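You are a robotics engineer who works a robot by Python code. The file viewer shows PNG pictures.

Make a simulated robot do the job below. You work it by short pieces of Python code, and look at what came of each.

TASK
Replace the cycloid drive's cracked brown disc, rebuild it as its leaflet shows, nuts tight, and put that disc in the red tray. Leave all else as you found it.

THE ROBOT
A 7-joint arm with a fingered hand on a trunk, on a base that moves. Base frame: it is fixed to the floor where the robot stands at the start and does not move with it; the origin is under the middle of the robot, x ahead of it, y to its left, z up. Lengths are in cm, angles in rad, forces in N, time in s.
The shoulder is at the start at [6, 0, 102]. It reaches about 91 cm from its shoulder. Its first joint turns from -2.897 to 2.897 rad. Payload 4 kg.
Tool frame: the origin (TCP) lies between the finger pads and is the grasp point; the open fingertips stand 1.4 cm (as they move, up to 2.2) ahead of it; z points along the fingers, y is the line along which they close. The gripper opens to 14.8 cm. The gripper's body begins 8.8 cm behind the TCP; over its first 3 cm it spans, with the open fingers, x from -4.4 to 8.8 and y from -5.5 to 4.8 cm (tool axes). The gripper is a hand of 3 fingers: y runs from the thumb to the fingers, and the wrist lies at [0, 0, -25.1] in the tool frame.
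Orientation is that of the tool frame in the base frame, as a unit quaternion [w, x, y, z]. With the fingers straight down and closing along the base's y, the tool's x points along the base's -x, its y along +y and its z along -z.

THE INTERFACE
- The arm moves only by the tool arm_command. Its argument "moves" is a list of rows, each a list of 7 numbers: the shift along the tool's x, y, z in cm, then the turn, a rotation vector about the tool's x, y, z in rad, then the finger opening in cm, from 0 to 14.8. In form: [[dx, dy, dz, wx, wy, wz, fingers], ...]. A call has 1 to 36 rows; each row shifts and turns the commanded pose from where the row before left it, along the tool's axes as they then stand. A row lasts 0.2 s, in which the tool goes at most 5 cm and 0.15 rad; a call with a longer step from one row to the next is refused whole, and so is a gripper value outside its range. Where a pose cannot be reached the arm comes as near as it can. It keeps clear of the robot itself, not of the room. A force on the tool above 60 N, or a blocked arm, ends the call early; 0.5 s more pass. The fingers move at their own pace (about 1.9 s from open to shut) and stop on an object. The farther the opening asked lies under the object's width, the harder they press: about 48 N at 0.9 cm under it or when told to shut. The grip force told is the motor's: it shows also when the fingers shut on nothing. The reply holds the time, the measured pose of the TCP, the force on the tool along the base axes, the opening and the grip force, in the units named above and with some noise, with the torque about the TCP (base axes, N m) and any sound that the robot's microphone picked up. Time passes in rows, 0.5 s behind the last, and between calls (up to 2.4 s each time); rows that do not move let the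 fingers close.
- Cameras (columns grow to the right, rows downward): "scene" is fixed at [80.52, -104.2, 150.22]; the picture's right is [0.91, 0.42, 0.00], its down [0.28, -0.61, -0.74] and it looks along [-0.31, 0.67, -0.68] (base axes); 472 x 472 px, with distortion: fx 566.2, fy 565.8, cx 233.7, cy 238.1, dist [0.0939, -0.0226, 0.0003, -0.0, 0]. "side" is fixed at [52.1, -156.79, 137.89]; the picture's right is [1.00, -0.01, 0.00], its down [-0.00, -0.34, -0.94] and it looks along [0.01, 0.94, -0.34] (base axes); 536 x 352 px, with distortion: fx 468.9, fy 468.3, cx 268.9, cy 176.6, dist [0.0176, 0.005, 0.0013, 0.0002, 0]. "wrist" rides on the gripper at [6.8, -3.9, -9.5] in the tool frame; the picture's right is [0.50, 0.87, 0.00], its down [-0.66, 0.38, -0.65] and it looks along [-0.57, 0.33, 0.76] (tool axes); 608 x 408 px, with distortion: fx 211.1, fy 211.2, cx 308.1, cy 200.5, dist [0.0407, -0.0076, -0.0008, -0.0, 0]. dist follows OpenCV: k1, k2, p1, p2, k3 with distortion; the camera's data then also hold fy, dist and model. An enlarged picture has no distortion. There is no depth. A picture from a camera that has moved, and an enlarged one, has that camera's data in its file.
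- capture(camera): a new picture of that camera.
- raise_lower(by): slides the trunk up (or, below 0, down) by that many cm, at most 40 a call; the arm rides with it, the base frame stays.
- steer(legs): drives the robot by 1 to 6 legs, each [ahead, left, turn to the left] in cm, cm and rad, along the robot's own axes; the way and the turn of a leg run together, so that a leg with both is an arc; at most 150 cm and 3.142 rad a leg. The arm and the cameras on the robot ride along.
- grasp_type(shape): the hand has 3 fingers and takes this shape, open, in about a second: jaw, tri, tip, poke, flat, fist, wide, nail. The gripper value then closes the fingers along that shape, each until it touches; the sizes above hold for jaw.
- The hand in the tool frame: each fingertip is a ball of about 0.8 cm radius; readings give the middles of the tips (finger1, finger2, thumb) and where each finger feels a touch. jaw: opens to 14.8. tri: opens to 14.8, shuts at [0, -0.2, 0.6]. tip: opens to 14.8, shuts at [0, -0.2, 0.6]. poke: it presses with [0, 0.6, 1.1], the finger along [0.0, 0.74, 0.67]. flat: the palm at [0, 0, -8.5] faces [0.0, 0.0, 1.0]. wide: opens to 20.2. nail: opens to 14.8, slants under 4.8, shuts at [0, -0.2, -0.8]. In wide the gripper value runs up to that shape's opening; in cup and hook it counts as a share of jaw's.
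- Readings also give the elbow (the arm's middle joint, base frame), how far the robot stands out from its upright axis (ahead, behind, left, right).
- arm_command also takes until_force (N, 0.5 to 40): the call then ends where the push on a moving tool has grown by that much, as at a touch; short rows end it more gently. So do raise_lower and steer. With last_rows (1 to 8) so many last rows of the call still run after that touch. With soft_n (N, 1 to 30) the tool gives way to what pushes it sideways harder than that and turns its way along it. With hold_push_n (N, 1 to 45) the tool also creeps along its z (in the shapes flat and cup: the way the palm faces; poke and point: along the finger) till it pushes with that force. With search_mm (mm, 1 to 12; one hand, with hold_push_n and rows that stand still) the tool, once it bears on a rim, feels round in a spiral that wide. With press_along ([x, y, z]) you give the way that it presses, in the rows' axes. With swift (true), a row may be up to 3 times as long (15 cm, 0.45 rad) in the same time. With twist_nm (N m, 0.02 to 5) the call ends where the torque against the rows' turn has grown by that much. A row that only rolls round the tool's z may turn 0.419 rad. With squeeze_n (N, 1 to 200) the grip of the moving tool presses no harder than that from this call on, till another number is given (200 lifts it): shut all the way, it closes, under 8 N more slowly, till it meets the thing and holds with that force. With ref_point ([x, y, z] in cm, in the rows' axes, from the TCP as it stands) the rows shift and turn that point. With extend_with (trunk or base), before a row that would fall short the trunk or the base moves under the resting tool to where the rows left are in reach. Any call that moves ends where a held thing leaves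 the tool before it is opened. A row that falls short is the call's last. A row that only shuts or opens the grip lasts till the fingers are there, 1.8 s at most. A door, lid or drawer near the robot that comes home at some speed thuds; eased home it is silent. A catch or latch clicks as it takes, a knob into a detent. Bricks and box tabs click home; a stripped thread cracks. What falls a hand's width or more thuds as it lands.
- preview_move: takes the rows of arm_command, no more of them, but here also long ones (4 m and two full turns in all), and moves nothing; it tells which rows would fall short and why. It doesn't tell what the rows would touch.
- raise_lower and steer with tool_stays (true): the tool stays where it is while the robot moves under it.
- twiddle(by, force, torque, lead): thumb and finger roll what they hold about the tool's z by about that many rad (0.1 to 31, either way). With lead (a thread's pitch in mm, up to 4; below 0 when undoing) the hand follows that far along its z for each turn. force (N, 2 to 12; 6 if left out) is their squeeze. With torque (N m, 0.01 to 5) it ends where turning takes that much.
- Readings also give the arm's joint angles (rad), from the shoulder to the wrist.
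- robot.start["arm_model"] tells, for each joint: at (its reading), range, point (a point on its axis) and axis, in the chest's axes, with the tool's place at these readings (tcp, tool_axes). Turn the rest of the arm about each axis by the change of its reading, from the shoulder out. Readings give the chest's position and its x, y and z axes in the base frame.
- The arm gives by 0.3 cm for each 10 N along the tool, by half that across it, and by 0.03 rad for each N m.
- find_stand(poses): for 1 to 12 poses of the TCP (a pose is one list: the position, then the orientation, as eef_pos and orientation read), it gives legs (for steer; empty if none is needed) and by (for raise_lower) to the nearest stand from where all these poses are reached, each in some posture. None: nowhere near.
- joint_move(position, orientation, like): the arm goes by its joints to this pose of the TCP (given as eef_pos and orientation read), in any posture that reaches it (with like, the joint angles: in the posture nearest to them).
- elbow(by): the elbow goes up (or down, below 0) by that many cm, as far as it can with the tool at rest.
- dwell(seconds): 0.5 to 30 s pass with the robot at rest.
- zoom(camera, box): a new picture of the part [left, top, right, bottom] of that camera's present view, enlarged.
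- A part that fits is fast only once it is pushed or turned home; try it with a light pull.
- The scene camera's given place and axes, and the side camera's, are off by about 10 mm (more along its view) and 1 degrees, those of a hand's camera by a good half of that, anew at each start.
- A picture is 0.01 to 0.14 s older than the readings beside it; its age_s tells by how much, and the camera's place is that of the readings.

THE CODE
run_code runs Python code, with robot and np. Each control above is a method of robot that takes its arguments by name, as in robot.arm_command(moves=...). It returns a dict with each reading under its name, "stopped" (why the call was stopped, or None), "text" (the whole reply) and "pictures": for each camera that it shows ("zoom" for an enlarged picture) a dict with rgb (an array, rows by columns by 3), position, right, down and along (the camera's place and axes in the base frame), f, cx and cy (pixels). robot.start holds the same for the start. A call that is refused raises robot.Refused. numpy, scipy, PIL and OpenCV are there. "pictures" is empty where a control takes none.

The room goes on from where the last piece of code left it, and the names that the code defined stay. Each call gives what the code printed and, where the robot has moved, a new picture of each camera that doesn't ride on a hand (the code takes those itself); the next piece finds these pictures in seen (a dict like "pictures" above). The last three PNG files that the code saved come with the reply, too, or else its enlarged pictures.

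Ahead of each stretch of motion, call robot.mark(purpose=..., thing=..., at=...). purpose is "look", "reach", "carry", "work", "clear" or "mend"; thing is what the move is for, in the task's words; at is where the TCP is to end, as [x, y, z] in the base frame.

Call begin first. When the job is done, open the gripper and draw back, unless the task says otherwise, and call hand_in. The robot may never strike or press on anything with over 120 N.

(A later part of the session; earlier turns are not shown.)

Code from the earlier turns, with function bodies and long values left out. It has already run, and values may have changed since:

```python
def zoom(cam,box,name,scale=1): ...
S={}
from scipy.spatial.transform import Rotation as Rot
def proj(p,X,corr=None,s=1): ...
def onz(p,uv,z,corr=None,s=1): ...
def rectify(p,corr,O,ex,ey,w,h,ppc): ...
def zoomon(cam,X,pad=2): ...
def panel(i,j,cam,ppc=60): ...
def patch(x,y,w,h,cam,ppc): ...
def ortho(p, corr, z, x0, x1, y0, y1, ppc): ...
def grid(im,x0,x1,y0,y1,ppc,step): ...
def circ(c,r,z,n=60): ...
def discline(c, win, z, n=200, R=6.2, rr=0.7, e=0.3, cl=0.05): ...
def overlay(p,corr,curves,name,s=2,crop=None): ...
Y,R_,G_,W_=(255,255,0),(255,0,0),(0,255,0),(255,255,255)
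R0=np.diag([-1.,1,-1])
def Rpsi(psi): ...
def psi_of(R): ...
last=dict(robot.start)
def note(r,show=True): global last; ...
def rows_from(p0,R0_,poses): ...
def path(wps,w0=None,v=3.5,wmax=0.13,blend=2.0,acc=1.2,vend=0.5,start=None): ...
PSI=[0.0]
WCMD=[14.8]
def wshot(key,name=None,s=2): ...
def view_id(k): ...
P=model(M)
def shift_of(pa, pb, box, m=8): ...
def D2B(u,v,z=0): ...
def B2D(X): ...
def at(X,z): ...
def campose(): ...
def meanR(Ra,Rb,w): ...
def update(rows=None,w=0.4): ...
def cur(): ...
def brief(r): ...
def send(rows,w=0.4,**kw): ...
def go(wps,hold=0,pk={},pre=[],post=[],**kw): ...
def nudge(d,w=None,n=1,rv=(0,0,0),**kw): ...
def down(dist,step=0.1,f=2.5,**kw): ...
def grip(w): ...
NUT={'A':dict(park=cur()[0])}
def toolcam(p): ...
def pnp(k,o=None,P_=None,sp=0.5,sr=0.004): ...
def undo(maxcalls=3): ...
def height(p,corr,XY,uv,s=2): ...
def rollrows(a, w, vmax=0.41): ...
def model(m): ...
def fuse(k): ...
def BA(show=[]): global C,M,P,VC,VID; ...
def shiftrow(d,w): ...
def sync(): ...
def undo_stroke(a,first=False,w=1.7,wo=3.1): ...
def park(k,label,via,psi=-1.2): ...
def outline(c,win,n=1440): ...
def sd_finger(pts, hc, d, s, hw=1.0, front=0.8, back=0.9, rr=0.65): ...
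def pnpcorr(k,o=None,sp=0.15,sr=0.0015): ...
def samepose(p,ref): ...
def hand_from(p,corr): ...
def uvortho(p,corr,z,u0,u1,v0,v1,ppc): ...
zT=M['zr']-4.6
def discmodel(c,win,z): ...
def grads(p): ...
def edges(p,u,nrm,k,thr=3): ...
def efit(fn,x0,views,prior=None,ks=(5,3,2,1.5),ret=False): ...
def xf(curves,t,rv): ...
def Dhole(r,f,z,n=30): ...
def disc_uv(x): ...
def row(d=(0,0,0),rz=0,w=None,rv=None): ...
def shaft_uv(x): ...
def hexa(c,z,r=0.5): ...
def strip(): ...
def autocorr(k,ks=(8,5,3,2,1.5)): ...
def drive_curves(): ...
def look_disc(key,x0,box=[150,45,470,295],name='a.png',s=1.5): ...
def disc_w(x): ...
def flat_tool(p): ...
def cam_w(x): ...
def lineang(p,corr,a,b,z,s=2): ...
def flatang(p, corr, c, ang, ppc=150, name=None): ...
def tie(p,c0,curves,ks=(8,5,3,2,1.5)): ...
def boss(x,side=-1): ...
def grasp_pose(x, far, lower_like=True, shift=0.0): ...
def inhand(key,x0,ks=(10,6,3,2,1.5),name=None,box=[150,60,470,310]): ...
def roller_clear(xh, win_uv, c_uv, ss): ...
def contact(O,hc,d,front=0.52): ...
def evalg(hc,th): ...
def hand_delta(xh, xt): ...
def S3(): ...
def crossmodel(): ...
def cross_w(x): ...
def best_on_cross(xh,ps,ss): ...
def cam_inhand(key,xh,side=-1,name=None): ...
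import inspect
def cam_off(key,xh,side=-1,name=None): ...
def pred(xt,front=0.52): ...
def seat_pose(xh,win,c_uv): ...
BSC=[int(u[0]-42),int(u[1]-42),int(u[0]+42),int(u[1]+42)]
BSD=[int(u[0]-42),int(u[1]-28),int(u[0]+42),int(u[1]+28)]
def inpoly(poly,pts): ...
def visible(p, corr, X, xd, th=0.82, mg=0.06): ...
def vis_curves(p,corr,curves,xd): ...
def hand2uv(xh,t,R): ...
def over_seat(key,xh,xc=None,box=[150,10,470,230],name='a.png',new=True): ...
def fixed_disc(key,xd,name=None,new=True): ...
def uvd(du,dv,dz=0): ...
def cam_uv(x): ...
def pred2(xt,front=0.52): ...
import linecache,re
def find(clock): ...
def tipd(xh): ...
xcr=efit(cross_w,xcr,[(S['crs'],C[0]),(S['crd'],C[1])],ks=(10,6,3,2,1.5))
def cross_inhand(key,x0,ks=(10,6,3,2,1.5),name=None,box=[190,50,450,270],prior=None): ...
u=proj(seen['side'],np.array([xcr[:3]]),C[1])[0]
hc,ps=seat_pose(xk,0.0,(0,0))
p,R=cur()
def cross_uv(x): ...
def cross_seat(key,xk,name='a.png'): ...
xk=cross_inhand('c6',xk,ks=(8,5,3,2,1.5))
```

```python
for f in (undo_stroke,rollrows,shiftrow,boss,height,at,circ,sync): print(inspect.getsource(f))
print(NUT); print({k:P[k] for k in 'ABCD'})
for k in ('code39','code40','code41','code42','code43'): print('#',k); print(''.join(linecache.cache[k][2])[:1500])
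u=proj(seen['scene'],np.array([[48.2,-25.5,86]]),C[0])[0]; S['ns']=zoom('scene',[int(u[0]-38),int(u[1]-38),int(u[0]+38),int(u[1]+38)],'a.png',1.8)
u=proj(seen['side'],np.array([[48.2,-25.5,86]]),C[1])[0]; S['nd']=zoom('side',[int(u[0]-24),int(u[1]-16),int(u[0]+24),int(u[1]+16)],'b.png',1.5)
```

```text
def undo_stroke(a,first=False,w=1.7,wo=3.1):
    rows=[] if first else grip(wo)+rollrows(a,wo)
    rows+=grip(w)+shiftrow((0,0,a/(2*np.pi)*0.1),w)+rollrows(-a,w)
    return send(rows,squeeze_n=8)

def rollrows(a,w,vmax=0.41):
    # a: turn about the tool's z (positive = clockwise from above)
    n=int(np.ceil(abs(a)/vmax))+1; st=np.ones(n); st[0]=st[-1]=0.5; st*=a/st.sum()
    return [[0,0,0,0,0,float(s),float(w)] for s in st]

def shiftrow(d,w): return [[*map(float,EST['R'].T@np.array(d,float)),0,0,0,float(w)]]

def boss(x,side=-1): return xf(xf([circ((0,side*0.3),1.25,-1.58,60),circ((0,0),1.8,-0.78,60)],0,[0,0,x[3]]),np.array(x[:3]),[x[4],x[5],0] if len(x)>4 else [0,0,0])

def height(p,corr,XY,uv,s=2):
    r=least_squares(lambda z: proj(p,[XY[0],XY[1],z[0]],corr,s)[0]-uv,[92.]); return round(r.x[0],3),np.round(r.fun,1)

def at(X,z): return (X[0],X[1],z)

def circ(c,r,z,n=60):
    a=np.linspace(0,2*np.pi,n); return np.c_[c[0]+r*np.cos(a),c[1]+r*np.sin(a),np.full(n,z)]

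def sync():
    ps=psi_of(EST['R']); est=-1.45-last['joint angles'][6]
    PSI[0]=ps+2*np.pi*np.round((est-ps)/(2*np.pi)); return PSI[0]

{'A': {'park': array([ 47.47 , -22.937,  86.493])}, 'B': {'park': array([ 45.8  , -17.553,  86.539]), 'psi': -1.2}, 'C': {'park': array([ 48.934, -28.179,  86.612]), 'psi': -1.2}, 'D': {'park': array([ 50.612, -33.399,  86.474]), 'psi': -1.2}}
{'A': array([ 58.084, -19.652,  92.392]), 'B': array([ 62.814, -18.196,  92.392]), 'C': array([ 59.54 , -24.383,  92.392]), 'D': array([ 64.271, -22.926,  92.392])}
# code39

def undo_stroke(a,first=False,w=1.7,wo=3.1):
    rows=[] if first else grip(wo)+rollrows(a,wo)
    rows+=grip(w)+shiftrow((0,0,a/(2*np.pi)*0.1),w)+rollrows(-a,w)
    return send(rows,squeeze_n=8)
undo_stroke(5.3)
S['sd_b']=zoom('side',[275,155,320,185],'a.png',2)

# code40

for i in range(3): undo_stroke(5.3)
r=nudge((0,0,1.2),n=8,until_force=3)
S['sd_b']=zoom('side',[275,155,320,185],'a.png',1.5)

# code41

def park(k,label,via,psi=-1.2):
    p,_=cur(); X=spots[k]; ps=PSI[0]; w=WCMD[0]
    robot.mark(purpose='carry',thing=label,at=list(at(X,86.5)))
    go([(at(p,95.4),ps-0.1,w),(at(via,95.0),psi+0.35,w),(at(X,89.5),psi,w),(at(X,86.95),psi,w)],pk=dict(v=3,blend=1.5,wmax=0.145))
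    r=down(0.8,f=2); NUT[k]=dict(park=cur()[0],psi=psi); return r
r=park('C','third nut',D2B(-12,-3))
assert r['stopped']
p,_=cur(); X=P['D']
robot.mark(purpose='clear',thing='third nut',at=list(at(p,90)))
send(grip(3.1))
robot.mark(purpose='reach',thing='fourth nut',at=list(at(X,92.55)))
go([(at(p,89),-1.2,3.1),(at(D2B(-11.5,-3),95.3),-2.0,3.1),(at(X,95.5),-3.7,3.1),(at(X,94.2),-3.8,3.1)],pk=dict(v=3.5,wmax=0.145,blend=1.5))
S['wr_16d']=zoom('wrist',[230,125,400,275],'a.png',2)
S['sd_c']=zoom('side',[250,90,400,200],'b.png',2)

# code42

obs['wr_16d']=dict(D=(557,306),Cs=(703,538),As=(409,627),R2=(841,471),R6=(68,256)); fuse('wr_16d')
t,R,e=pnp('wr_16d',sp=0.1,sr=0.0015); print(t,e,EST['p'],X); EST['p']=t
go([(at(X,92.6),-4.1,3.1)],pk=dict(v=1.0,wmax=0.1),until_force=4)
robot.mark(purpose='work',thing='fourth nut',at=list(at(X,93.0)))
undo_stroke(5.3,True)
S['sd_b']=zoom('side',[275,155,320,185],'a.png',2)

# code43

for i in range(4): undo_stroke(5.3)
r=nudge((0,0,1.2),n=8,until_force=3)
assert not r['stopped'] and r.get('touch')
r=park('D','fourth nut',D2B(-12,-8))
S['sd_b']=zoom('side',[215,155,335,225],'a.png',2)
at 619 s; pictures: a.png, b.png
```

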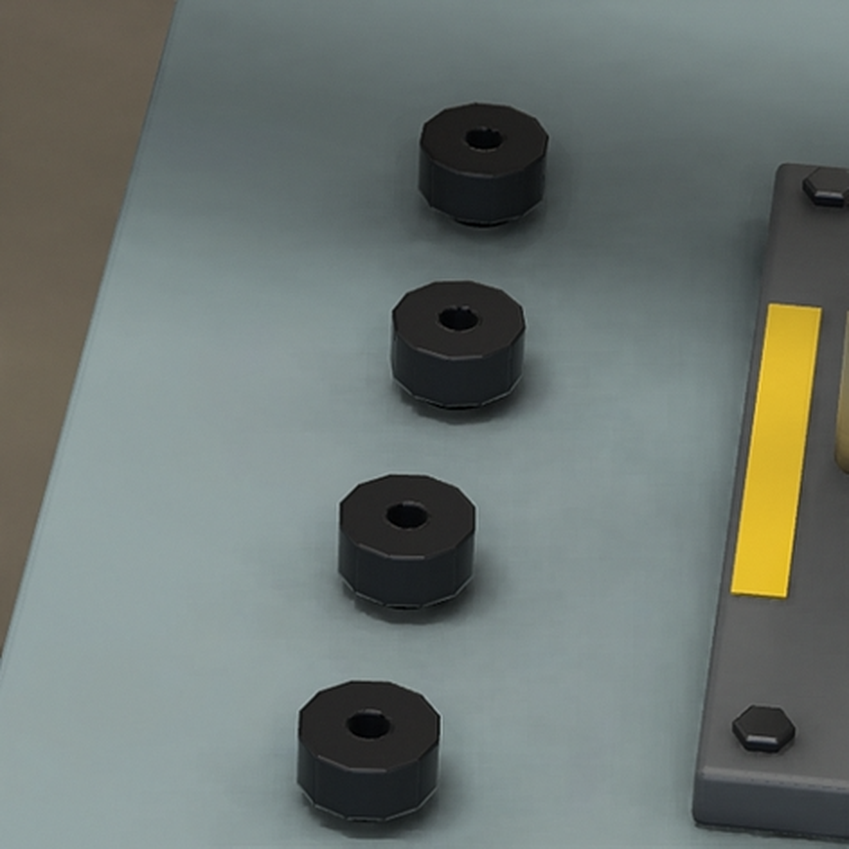

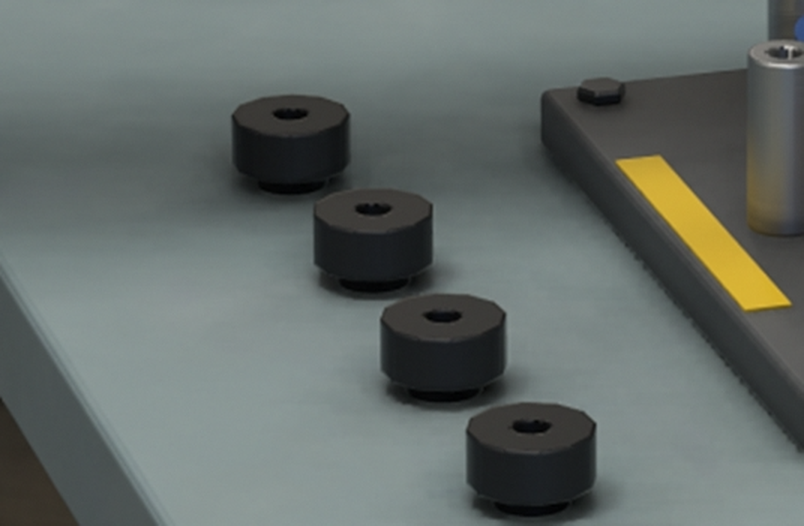

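```python
NM=[circ((0,0),1.15,0,48),circ((0,0),0.36,0,24)]
def nut_w(x): return xf(NM,np.array(x[:3]),[x[3],x[4],0] if len(x)>3 else [0,0,0])
for k,uv_ in dict(B=(483,139),A=(458,319),C=(407,516),D=(368,724)).items():
    q=onz(S['ns'],np.array(uv_)/1.8,86.35,C[0]); NUT[k]['now']=efit(nut_w,q,[(S['ns'],C[0]),(S['nd'],C[1])],prior=[1,1,0.05],ks=(5,3,2,1.5))
p,R=cur(); X=NUT['B']['now']
robot.mark(purpose='clear',thing='green cross',at=[float(p[0]),float(p[1]),94.5])
send(grip(7.0))
robot.mark(purpose='reach',thing='first nut',at=[float(X[0]),float(X[1]),86.65])
go([(at(p,95.0),0.3,7.0),(at(X+[5,-0.5,0],94.5),0.55,7.0)],pk=dict(v=3,acc=0.9,vend=2.0,blend=1.5)) if False else None
rows,K=path([(at(p,95.2),0.32,7.0),(at(X+[4,-0.5,0],94.0),0.65,3.6),(at(X,90.0),0.75,3.6),(at(X,88.0),0.75,3.6)],v=3.0,acc=0.8,vend=0.3,blend=1.8)
for i,r_ in enumerate(rows): r_[6]=7.0 if i<3 else 3.6
send(rows)
def nut_inhand(key,x0,name=None,box=[255,130,365,230],prior=None,ks=(14,10,6,3,2)):
    S[key]=zoom('wrist',box,'t.png'); FT=flat_tool(S[key]); x=efit(nut_w,x0,[(FT,C[2])],ks=ks,prior=prior)
    if name: overlay(FT,C[2],[(c_,R_) for c_ in nut_w(x)],name,1.2)
    return x
xn=nut_inhand('n1',[0,0,86.35-last['eef_pos'][2]],'a.png',prior=[1,1,0.03])
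```

```text
efit n=99/144 med=0.36 [ 45.813 -17.667  86.277]
   efit n=107/144 med=0.46 [ 47.542 -22.788  86.284]
   efit n=104/144 med=0.50 [ 48.968 -28.119  86.268]
   efit n=100/144 med=0.39 [ 50.614 -33.311  86.279]
t 620.1 pos [60.68, -19.57, 92.28] psi 0.295 tilt [-0.002 -0.002] F [-0.14, -0.17, 0.35] T [0.0, 0.01, 0.0] w 6.99 gf 0.0 q7 -1.669 elbow [28.4, -22.11, 113.65] stopped None
    {'fingertips': [[3.7, 2.1, 0.64], [-3.69, 2.06, 0.51], [0.02, -4.29, 0.52]]}
    cmd [ 60.741 -19.601  92.37 ] read-cmd [-0.061  0.031 -0.09 ] cam-cmd [ 0.098 -0.036  0.009] rot [-0.002  0.002  0.001] [-0.001  0.001  0.001]
t 623.0 pos [45.78, -17.56, 88.01] psi 0.743 tilt [ 0.001 -0.002] F [0.2, -0.3, 0.4] T [0.01, 0.02, -0.02] w 3.56 gf 0.0 q7 -1.834 elbow [15.57, -29.71, 115.9] stopped None
    {'fingertips': [[2.33, 1.31, 0.58], [-2.27, 1.25, 0.68], [-0.03, -2.65, 0.57]]}
    cmd [ 45.813 -17.667  88.   ] read-cmd [-0.033  0.107  0.01 ] cam-cmd [0.164 0.121 0.065] rot [-0.002 -0.001 -0.007] [ 0.002 -0.004 -0.005]
   efit n=65/72 med=0.42 [ 0.058  0.033 -1.991]
at 623 s; pictures: scene, side, t.png, a.png
```

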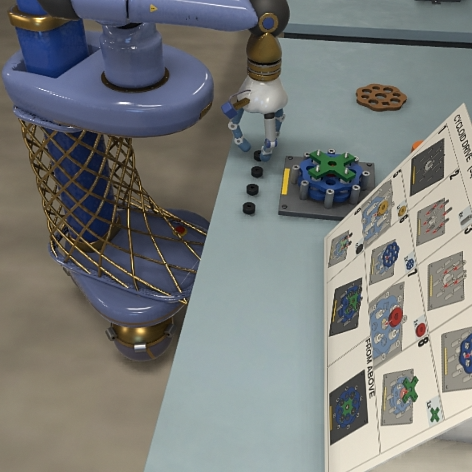

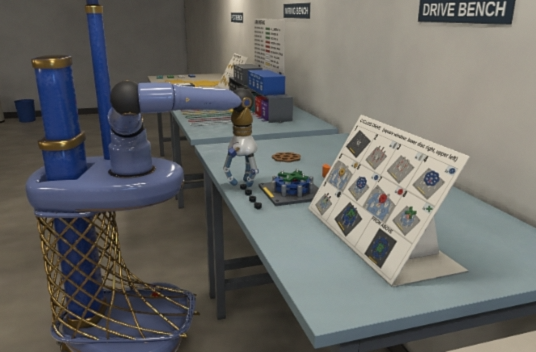

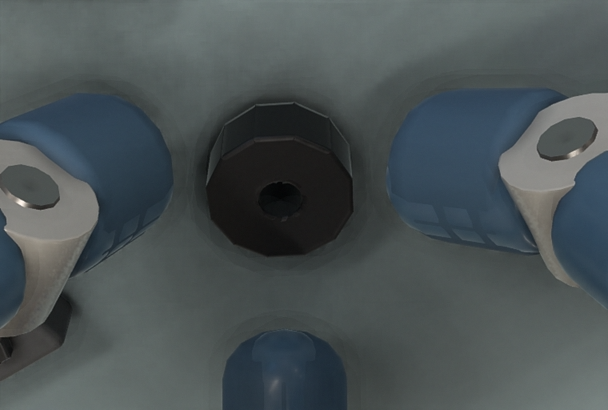

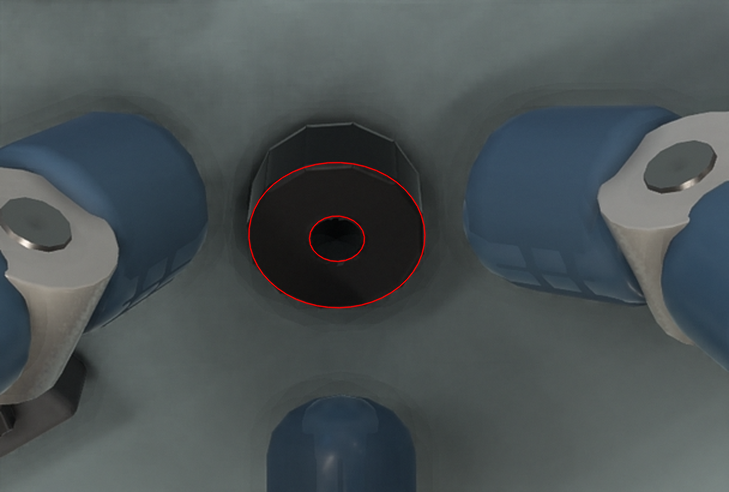

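```python
FT=flat_tool(S['n1'])
xx=efit(lambda x:xf([circ((0,0),x[2],0,48),circ((0,0),x[3],0,24)],np.array([x[0],x[1],-1.72]),[0,0,0]),[-0.1,-0.06,1.12,0.35],[(FT,C[2])],ks=(8,6,4,3))
NM=[circ((0,0),xx[2],0,48),circ((0,0),xx[3],0,24)]
Rf=cur()[1]@R0.T; d=Rf@np.array([xx[0],xx[1]+0.05,0])
send(row(d*0.6+[0,0,-0.6])+row(d*0.4+[0,0,-0.5])+row((0,0,-0.22))+row((0,0,-0.1)),until_force=3)
send(grip(1.7)*3,squeeze_n=8)
xn=nut_inhand('n2',[0,0,-0.3],'a.png',prior=[1,1,0.05])
```

```text
efit n=69/72 med=0.46 [-0.102 -0.06   1.124  0.325]
t 624.2 pos [45.75, -17.53, 86.47] psi 0.741 tilt [0.002 0.001] F [-0.1, -0.2, 0.0] T [-0.01, 0.03, -0.05] w 3.56 gf 0.0 q7 -1.826 elbow [15.83, -29.66, 115.34] stopped None
    {'fingertips': [[2.33, 1.31, 0.58], [-2.27, 1.25, 0.68], [-0.03, -2.65, 0.57]]}
    cmd [ 45.771 -17.699  86.595] read-cmd [-0.021  0.169 -0.125] cam-cmd [ 0.004  0.011 -0.057] rot [ 0.001 -0.001 -0.007] [ 0.001 -0.002 -0.006]
t 625.8 pos [45.75, -17.54, 86.47] psi 0.741 tilt [0.002 0.001] F [0.05, -0.06, 0.08] T [0.0, 0.02, 0.03] w 1.9 gf 7.7 q7 -1.826 elbow [15.83, -29.66, 115.34] stopped None
    {'fingertips': [[1.48, 0.81, 0.58], [-1.57, 0.89, 0.46], [-0.01, -1.49, 0.56]], 'touch': [[1.0, 0.57, 0.59], [-0.95, 0.58, 0.52], [0.0, -1.08, 0.63]]}
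    cmd [ 45.768 -17.663  86.558] read-cmd [-0.018  0.123 -0.088] cam-cmd [ 0.009 -0.027 -0.022] rot [ 0.    -0.    -0.004] [ 0.001 -0.001 -0.003]
   efit n=51/72 med=0.42 [ 0.048  0.208 -0.197]
at 626 s; pictures: scene, side, t.png, a.png
```

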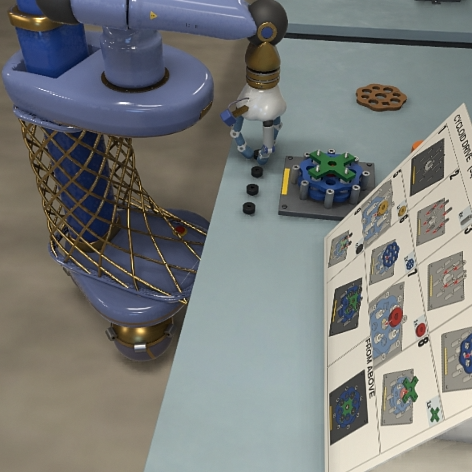

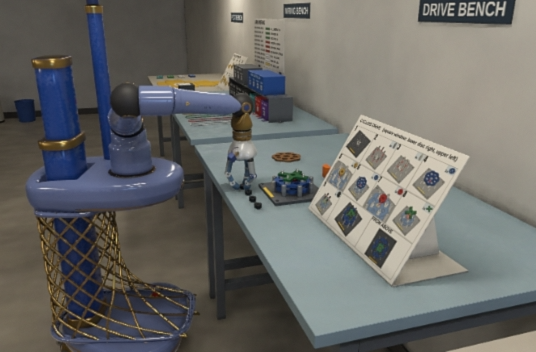

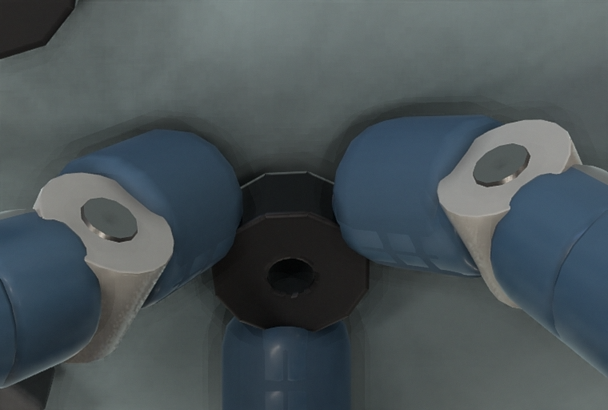

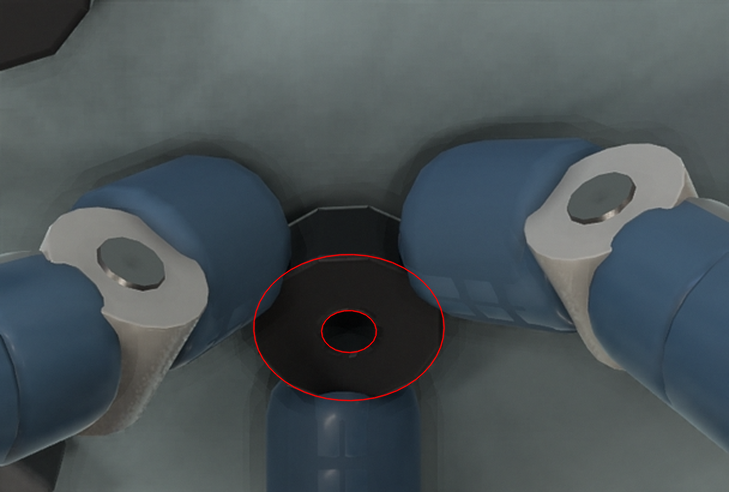

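```python
def nut_over(k,xn,label,ps=1.2,zh=93.8):
    X=P[k][:2]-Rot.from_rotvec([0,0,ps]).apply([xn[0],xn[1],0])[:2]; p,R=cur()
    robot.mark(purpose='carry',thing=label,at=[float(X[0]),float(X[1]),93.0])
    v=X-p[:2]; v/=np.linalg.norm(v)
    go([(at(p[:2]+0.5*v,91.5),PSI[0]+0.1,WCMD[0]),(at(p[:2]+4*v,95.3),(PSI[0]+ps)/2,WCMD[0]),(at(X,95.2),ps,WCMD[0]),(at(X,zh),ps,WCMD[0])],pk=dict(v=3.0,acc=0.8,vend=0.25,blend=1.5))
def nut_seat(key,k,xn,name='b.png'):
    xn=nut_inhand(key,xn,prior=[1,1,0.03],ks=(8,5,3,2))
    S[key+'w']=zoom('wrist',[170,20,450,240],'t.png'); cor=autocorr(key+'w'); t,R=hand_from(S[key+'w'],cor); c=t+R@R0.T@np.array(xn[:3])
    print('   wrist: hand',t,'nut-stud',c[:2]-P[k][:2],'top',c[2]); overlay(S[key+'w'],cor,[(c_,R_) for c_ in drive_curves()],'c.png',1.2)
    u=proj(seen['side'],c[None],C[1])[0]; S[key+'d']=zoom('side',[int(u[0]-15),int(u[1]-7),int(u[0]+15),int(u[1]+13)],'t.png')
    overlay(S[key+'d'],C[1],[(circ(P[k],0.19,zT+6.91,24),R_),(circ(P[k],1.15,c[2]-1.0,48),G_),(circ(P[k],0.68,c[2]-1.4,48),G_)],name,1.5)
    u=proj(seen['scene'],c[None],C[0])[0]; S[key+'s']=zoom('scene',[int(u[0]-18),int(u[1]-14),int(u[0]+18),int(u[1]+22)],'t.png')
    overlay(S[key+'s'],C[0],[(circ(P[k],0.19,zT+6.91,24),R_),(circ(P[k],1.15,c[2]-1.0,48),G_),(circ(P[k],1.13,c[2],48),G_)],'a.png',1.5)
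    return xn,t,R,c
nut_over('B',xn,'first nut')
xn,t,R,c=nut_seat('n3','B',xn)
```

```text
t 628.6 pos [62.94, -18.32, 93.93] psi 1.203 tilt [-0.002  0.003] F [-0.5, 0.1, -1.4] T [0.01, 0.0, 0.01] w 1.9 gf 8.1 q7 -2.615 elbow [30.78, -19.68, 113.57] stopped None
    {'fingertips': [[1.48, 0.81, 0.58], [-1.57, 0.89, 0.46], [-0.06, -1.52, 0.56]], 'touch': [[0.99, 0.64, 0.44], [-0.97, 0.61, 0.48], [-0.02, -1.01, 0.62]]}
    cmd [ 62.991 -18.316  93.8  ] read-cmd [-0.051 -0.004  0.13 ] cam-cmd [ 0.069 -0.022  0.183] rot [0.003 0.002 0.003] [0.005 0.003 0.   ]
   efit n=54/72 med=0.49 [ 0.064  0.212 -0.233]
   efit n=247/522 med=0.32 [ 0.004 -0.113  0.108 -0.005 -0.     0.002]
   wrist: hand [ 62.991 -18.296  93.842] nut-stud [0.001 0.038] top 93.61184938903254
at 629 s; pictures: scene, side, b.png, t.png, a.png
```

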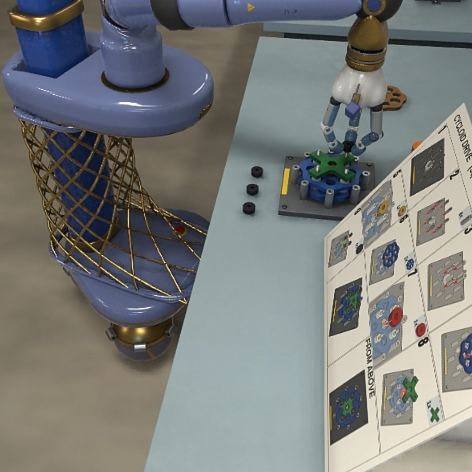

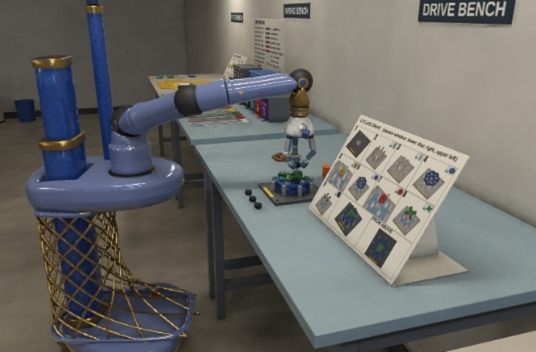

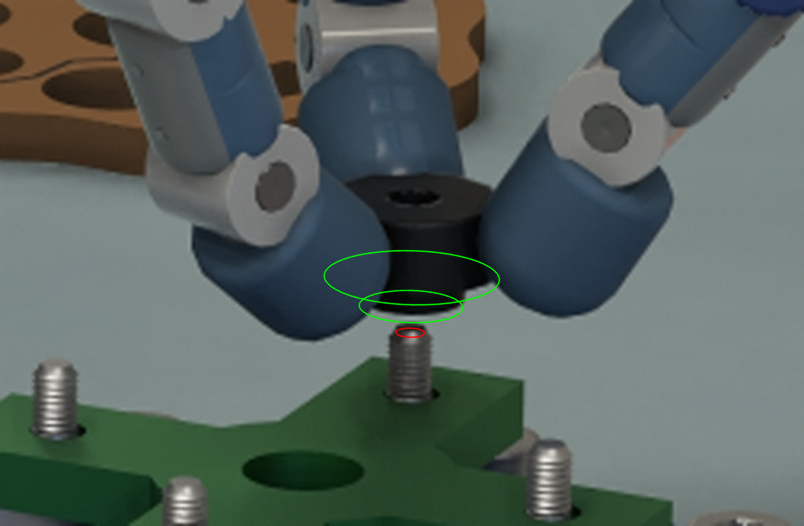

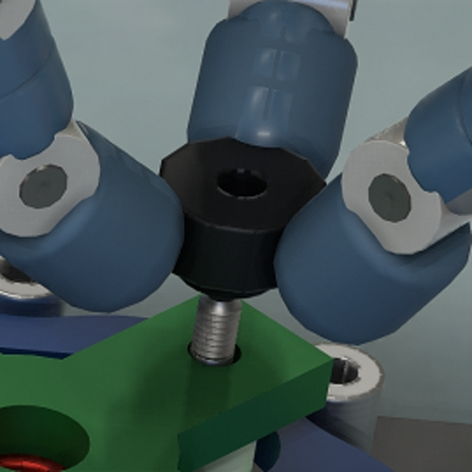

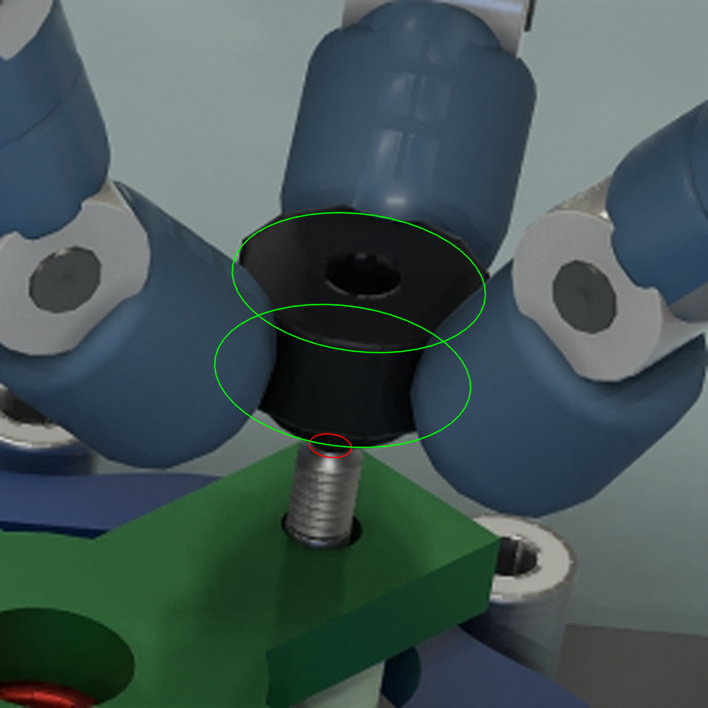

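```python
robot.mark(purpose='work',thing='first nut',at=[62.82,-18.2,92.6])
send(row((-0.02,-0.03,-0.12))+row((0,0,-0.12))*9,until_force=2.5)
xn,t,R,c=nut_seat('n4','B',xn)
```

```text
t 631.1 pos [63.04, -18.3, 92.89] psi 1.203 tilt [-0.002  0.003] F [-0.3, -1.4, 0.9] T [-0.01, 0.01, 0.04] w 1.97 gf 8.5 q7 -2.606 elbow [30.61, -20.2, 113.19] stopped stopped in row 10: the force on the tool changed by as much as was asked; the commanded pose now lies on the row's line, as far along as the tool got
    {'fingertips': [[1.44, 0.89, 0.42], [-1.57, 0.89, 0.46], [-0.06, -1.52, 0.56]], 'touch': [[1.1, 0.61, 0.51], [-0.98, 0.55, 0.45], [-0.01, -1.0, 0.45]]}
    cam tcp [ 63.017 -18.361  92.953]
   efit n=53/72 med=0.52 [ 0.104  0.239 -0.224]
   efit n=227/522 med=0.31 [ 0.069 -0.087  0.046 -0.005 -0.003  0.001]
   wrist: hand [ 62.99  -18.325  92.871] nut-stud [-0.009  0.056] top 92.64856455406684
at 631 s; pictures: scene, side, b.png, t.png, a.png
```

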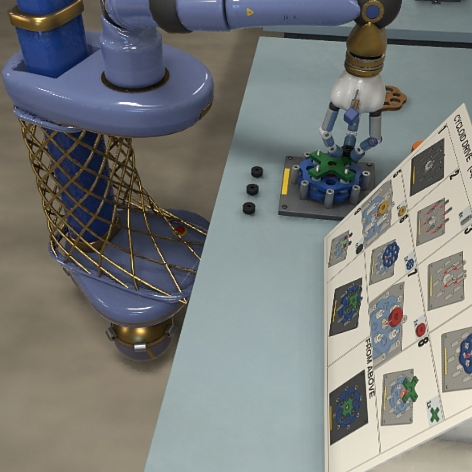

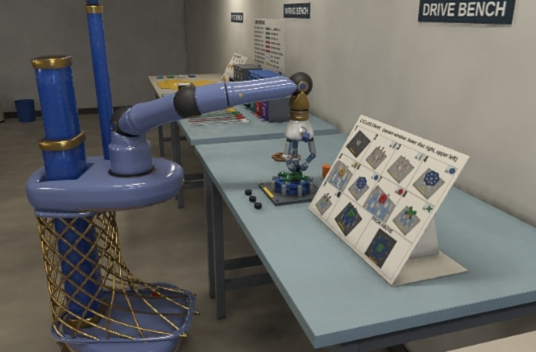

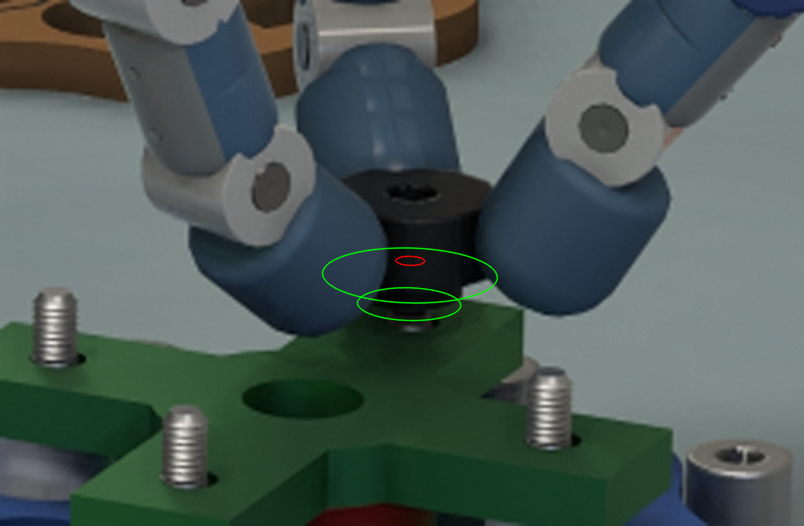

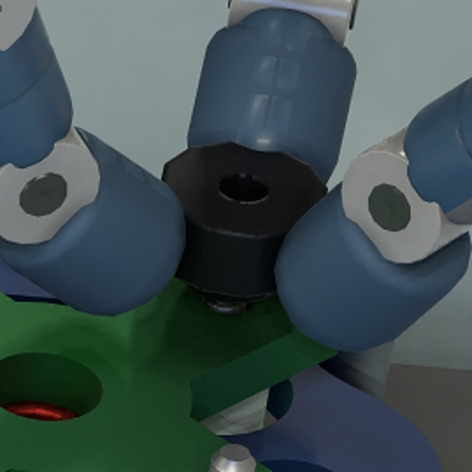

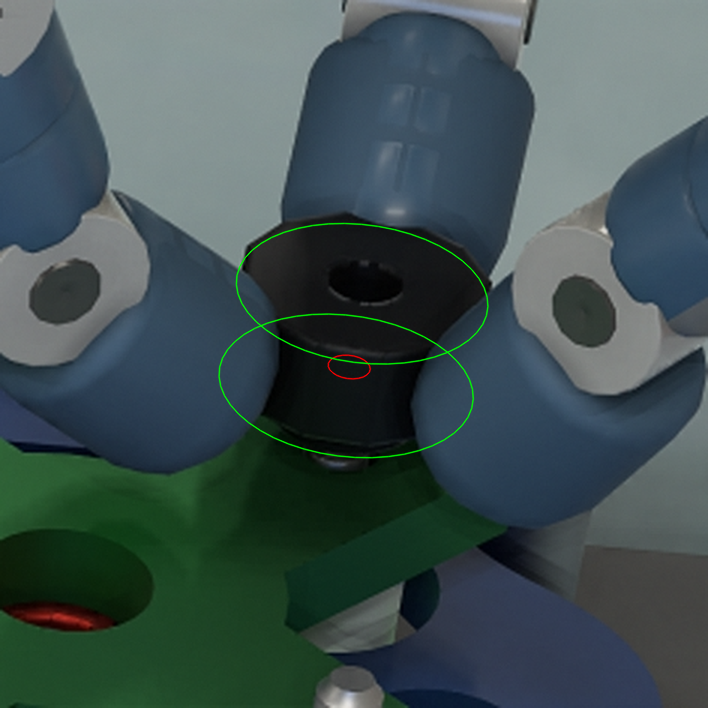

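```python
d=np.r_[P['B'][:2]-t[:2],-0.1]; print(d)
send(row(d)+rollrows(5.3,1.7),twist_nm=0.15)
def nut_top(k,key='nt',z0=92.5,name='a.png'):
    c=np.r_[P[k][:2],z0]
    u=proj(seen['side'],c[None],C[1])[0]; S[key+'d']=zoom('side',[int(u[0]-15),int(u[1]-7),int(u[0]+15),int(u[1]+13)],'t.png')
    u=proj(seen['scene'],c[None],C[0])[0]; S[key+'s']=zoom('scene',[int(u[0]-18),int(u[1]-14),int(u[0]+18),int(u[1]+22)],'t.png')
    cu=lambda x:[circ(P[k],1.124,x[0],48),circ(P[k],0.33,x[0],24)]
    overlay(S[key+'s'],C[0],[(c_,G_) for c_ in cu([92.35])],name,1.5); overlay(S[key+'d'],C[1],[(c_,G_) for c_ in cu([92.35])],'b.png',1.5)
nut_top('B')
```

```text
[-0.176  0.13  -0.1  ]
t 634.7 pos [62.76, -18.19, 92.92] psi 2.183 tilt [-0.001  0.003] F [3.2, -0.6, 1.5] T [-0.03, -0.04, 0.0] w 2.03 gf 8.0 q7 2.583 elbow [30.14, -17.37, 118.5] stopped None
    {'fingertips': [[1.44, 0.84, 0.43], [-1.46, 0.74, 0.44], [0.0, -1.57, 0.62]], 'touch': [[0.95, 0.5, 0.56], [-1.05, 0.37, 0.47], [0.01, -1.08, 0.62]]}
    cmd [ 62.853 -18.201  92.821] read-cmd [-0.093  0.011  0.099] cam-cmd [ 0.141  0.059 -0.035] rot [-0.001 -0.002 -0.002] [-0.002 -0.004 -0.004]
at 635 s; pictures: scene, side, t.png, a.png, b.png
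```

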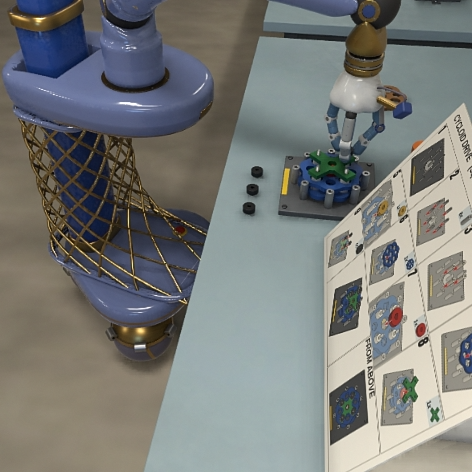

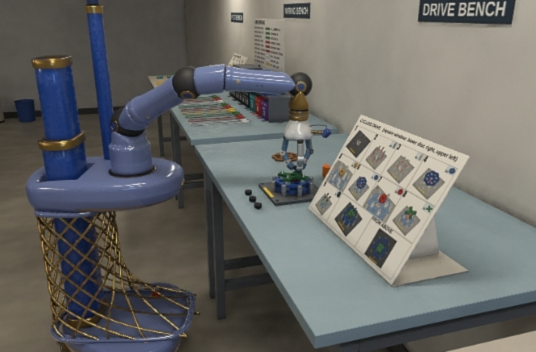

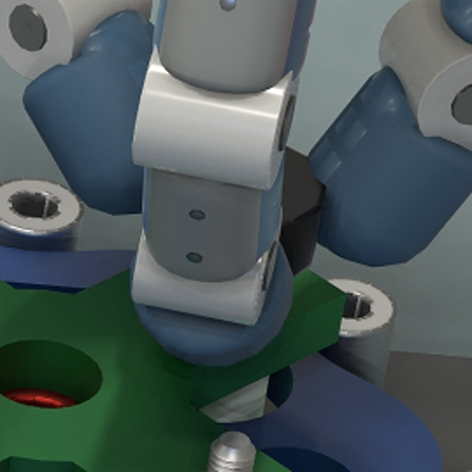

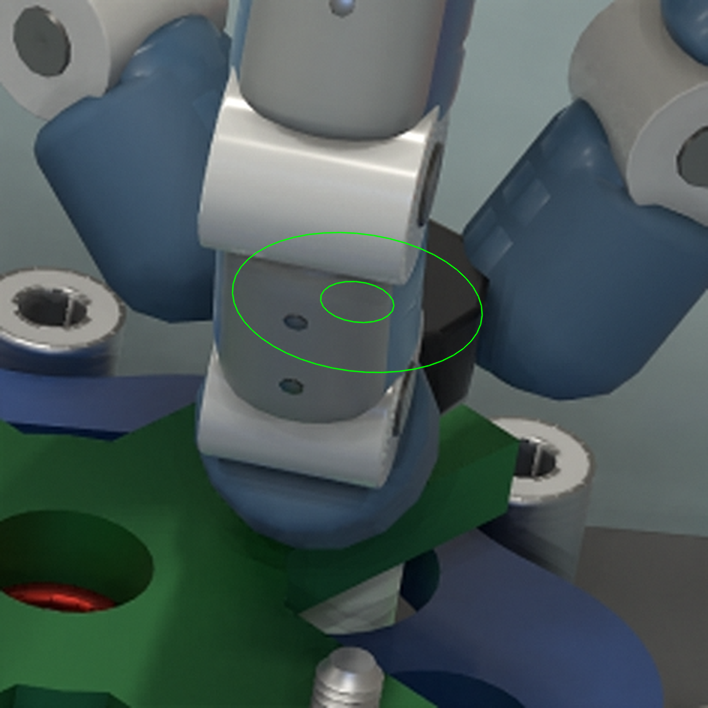

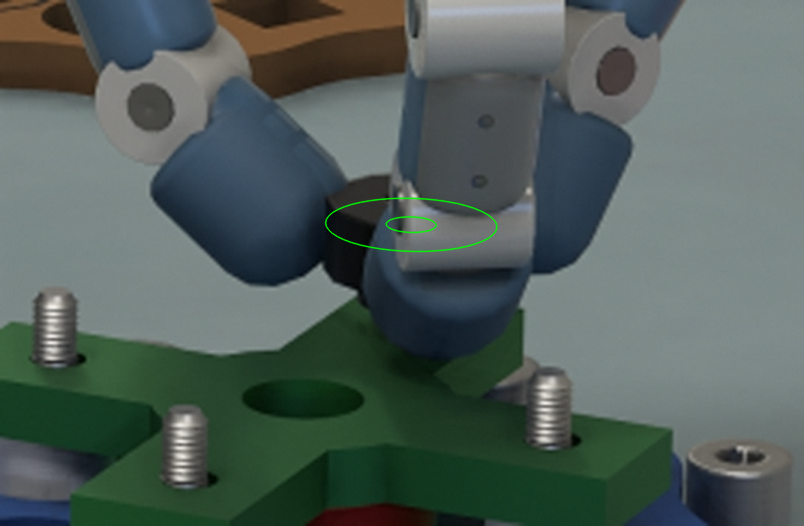

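```python
def nut_z(k,z0,key='nt',name=None):
    c=np.r_[P[k][:2],z0]
    u=proj(seen['side'],c[None],C[1])[0]; S[key+'d']=zoom('side',[int(u[0]-15),int(u[1]-7),int(u[0]+15),int(u[1]+13)],'t.png')
    u=proj(seen['scene'],c[None],C[0])[0]; S[key+'s']=zoom('scene',[int(u[0]-18),int(u[1]-14),int(u[0]+18),int(u[1]+22)],'t.png')
    cu=lambda x:[circ(P[k]+np.r_[x[1:3],0],1.124,x[0],48),circ(P[k]+np.r_[x[1:3],0],0.33,x[0],24)]
    x=efit(cu,[z0,0,0],[(S[key+'s'],C[0]),(S[key+'d'],C[1])],prior=[1,0.01,0.01],ks=(10,6,4,3))
    if name: overlay(S[key+'s'],C[0],[(c_,G_) for c_ in cu(x)],'a.png',1.2); overlay(S[key+'d'],C[1],[(c_,G_) for c_ in cu(x)],'b.png',1.2)
    return x[0]
def rewind(a=5.3,dz=0.0,d=(0,0)): return send(grip(3.1)+rollrows(-a,3.1)+row((d[0],d[1],dz),w=3.1)[:0]+[[0,0,float(-dz),0,0,0,3.1]]*(abs(dz)>0))
def tighten(a=5.3,tw=0.15,sq=8): return send(grip(1.7)+[[0,0,a/(2*np.pi)*0.1,0,0,0,1.7]]+rollrows(a,1.7),twist_nm=tw,squeeze_n=sq)
rewind(); z=nut_z('B',92.67)
tighten(); rewind(); z=nut_z('B',z-0.08,name=1)
```

```text
t 639.4 pos [62.68, -18.15, 92.79] psi 1.204 tilt [-0.005  0.007] F [-0.3, -0.8, 0.1] T [-0.01, -0.02, -0.01] w 3.14 gf 0.1 q7 -2.597 elbow [30.58, -20.5, 113.09] stopped None
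    {'fingertips': [[2.0, 1.05, 0.51], [-2.02, 1.1, 0.63], [-0.01, -2.26, 0.61]]}
    cmd [ 62.862 -18.187  92.834] read-cmd [-0.182  0.037 -0.044] cam-cmd [-0.011 -0.    -0.127] rot [0.004 0.003 0.003] [0.003 0.001 0.004]
   efit n=126/144 med=0.70 [92.694  0.013 -0.   ]
t 644.5 pos [62.82, -18.18, 92.69] psi 2.188 tilt [-0.001  0.003] F [-1.2, -1.7, -0.2] T [0.01, -0.03, 0.0] w 2.25 gf 7.5 q7 2.559 elbow [30.17, -16.77, 118.44] stopped None
    {'fingertips': [[1.44, 0.91, 0.53], [-1.39, 0.82, 0.54], [0.03, -1.7, 0.49]], 'touch': [[0.95, 0.61, 0.46], [-0.82, 0.5, 0.52], [0.02, -1.15, 0.52]]}
    cmd [ 62.823 -18.179  92.716] read-cmd [-0.003 -0.001 -0.026] cam-cmd [0.204 0.071 0.034] rot [-0.002 -0.002  0.003] [-0.     0.001  0.005]
t 648.6 pos [62.68, -18.26, 92.83] psi 1.204 tilt [-0.007 -0.   ] F [-0.7, -0.3, -0.4] T [0.0, 0.01, 0.0] w 2.98 gf 0.1 q7 -2.604 elbow [30.75, -20.2, 113.37] stopped None
    {'fingertips': [[2.0, 1.17, 0.6], [-1.98, 1.11, 0.55], [-0.02, -2.33, 0.61]]}
    cmd [ 62.864 -18.165  92.717] read-cmd [-0.184 -0.095  0.113] cam-cmd [-0.082  0.065  0.163] rot [-0.004  0.005  0.   ] [-0.003  0.006  0.002]
   efit n=119/144 med=0.73 [92.611  0.014  0.   ]
at 649 s; pictures: scene, side, t.png, a.png, b.png
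```

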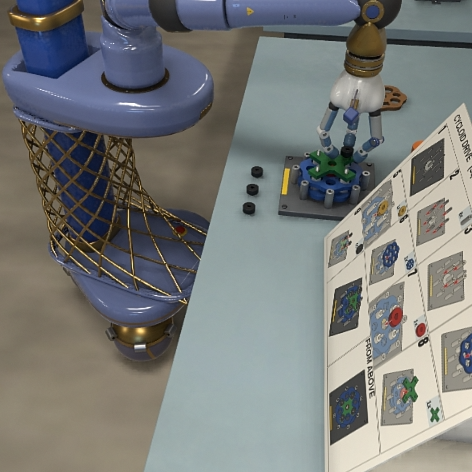

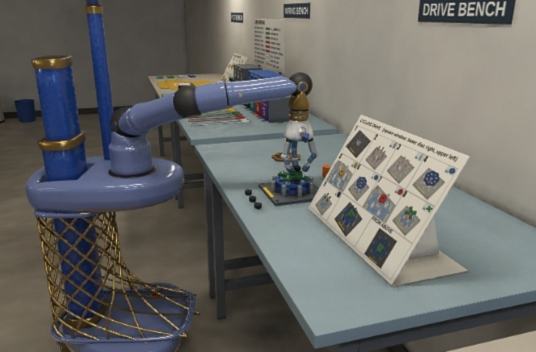

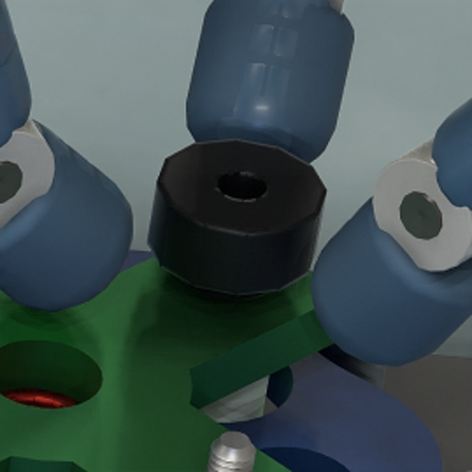

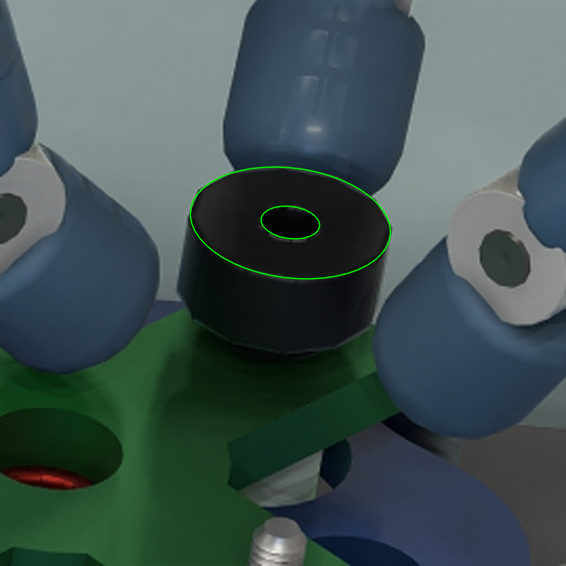

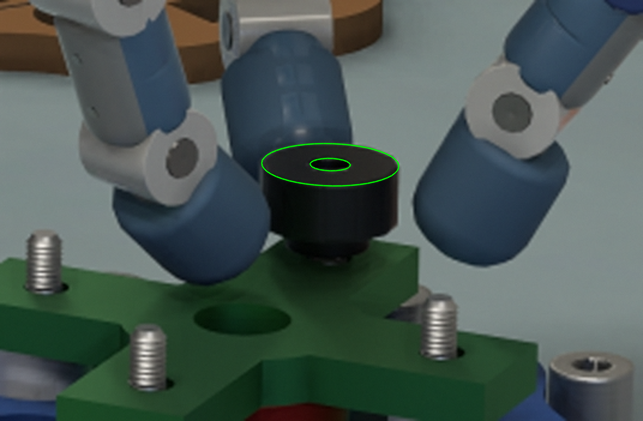

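```python
r=tighten(); assert not r['stopped']; rewind(dz=0.08); z=nut_z('B',z-0.08)
r=tighten(); assert not r['stopped']; rewind(); z=nut_z('B',z-0.08)
r=tighten()
print(r['text'])
```

```text
t 652.6 pos [62.8, -18.25, 92.65] psi 2.183 tilt [-0.002  0.005] F [0.6, -2.8, 1.3] T [-0.06, -0.03, 0.02] w 2.23 gf 8.1 q7 2.573 elbow [30.23, -16.89, 118.34] stopped None
    {'fingertips': [[1.54, 0.93, 0.53], [-1.41, 0.89, 0.38], [0.07, -1.73, 0.47]], 'touch': [[0.95, 0.59, 0.57], [-0.86, 0.59, 0.4], [0.03, -1.13, 0.54]]}
    cmd [ 62.81  -18.171  92.688] read-cmd [-0.01  -0.079 -0.038] cam-cmd [ 0.11   0.132 -0.045] rot [ 0.003 -0.003 -0.004] [ 0.002 -0.002 -0.004]
t 656.6 pos [62.74, -18.18, 92.83] psi 1.208 tilt [-0.004 -0.001] F [0.5, 0.1, -0.5] T [0.01, 0.03, -0.02] w 3.01 gf 0.1 q7 -2.601 elbow [30.43, -20.46, 113.4] stopped None
    {'fingertips': [[1.97, 1.13, 0.65], [-2.0, 1.13, 0.66], [-0.07, -2.37, 0.58]]}
    cmd [ 62.83  -18.161  92.751] read-cmd [-0.09  -0.019  0.079] cam-cmd [ 0.135 -0.056  0.087] rot [-0.004  0.001  0.006] [-0.003  0.001  0.003]
   efit n=123/144 med=0.79 [92.523  0.013  0.005]
t 660.7 pos [62.67, -18.09, 92.75] psi 2.181 tilt [-0.006  0.005] F [0.4, -3.1, 0.1] T [-0.05, 0.0, 0.02] w 2.11 gf 8.0 q7 2.585 elbow [30.29, -17.37, 118.33] stopped None
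    {'fingertips': [[1.54, 0.81, 0.47], [-1.34, 0.77, 0.53], [0.01, -1.75, 0.49]], 'touch': [[1.14, 0.48, 0.52], [-0.9, 0.49, 0.58], [-0.01, -1.05, 0.53]]}
    cmd [ 62.839 -18.176  92.7  ] read-cmd [-0.169  0.086  0.05 ] cam-cmd [ 0.012  0.162 -0.024] rot [ 0.003  0.002 -0.006] [ 0.003  0.002 -0.007]
t 664.9 pos [62.54, -18.17, 92.82] psi 1.207 tilt [-0.004 -0.001] F [-1.2, 0.0, 0.2] T [-0.01, 0.0, 0.0] w 3.2 gf 0.0 q7 -2.594 elbow [30.53, -20.48, 113.06] stopped None
    {'fingertips': [[1.99, 1.19, 0.6], [-2.01, 1.23, 0.55], [0.02, -2.34, 0.51]]}
    cmd [ 62.808 -18.126  92.706] read-cmd [-0.268 -0.044  0.114] cam-cmd [0.062 0.076 0.03 ] rot [-0.004 -0.     0.005] [-0.003 -0.002  0.004]
   efit n=122/144 med=0.56 [92.45   0.014 -0.004]
t 669.2 pos [62.65, -18.24, 92.67] psi 2.183 tilt [-0.004  0.005] F [0.6, -2.7, 0.8] T [-0.03, 0.0, 0.07] w 2.22 gf 7.9 q7 2.567 elbow [30.33, -16.97, 118.52] stopped None
    {'fingertips': [[1.54, 0.7, 0.56], [-1.31, 1.06, 0.54], [0.07, -1.79, 0.45]], 'touch': [[1.04, 0.42, 0.6], [-0.88, 0.62, 0.54], [0.01, -1.13, 0.59]]}
    cmd [ 62.766 -18.119  92.65 ] read-cmd [-0.116 -0.121  0.02 ] cam-cmd [ 0.154 -0.086  0.022] rot [ 0.003  0.    -0.003] [ 0.001  0.001 -0.004]
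clock: 669.2
eef_pos: [62.65, -18.24, 92.67]
orientation: [-0.001, 0.887, -0.461, -0.003]
force: [0.6, -2.7, 0.8]
torque: [-0.03, 0.0, 0.07]
width: 2.22
gripper_force: 7.9
shape: tip
fingertips: [[1.54, 0.7, 0.56], [-1.31, 1.06, 0.54], [0.07, -1.79, 0.45]]
touch: [[1.04, 0.42, 0.6], [-0.88, 0.62, 0.54], [0.01, -1.13, 0.59]]
joint angles: [-2.429, -1.005, -2.185, 0.979, -0.763, 1.47, 2.567]
elbow: [30.33, -16.97, 118.52]
joints allow a turn about the tool's z of: [0.524, -5.585]
trunk travel left (down, up): [-45.8, 13.2]
robot x, y, heading: [-0.08, -0.14, -0.004]
stands out: [72.8, 28.5, 31.0, 26.1]
chest position: [0.04, -0.05, 102.32]
chest axes: [[1.0, -0.0001, -0.0002], [0.0001, 1.0, 0.0003], [0.0002, -0.0003, 1.0]]
at 669 s; pictures: scene, side, t.png
```

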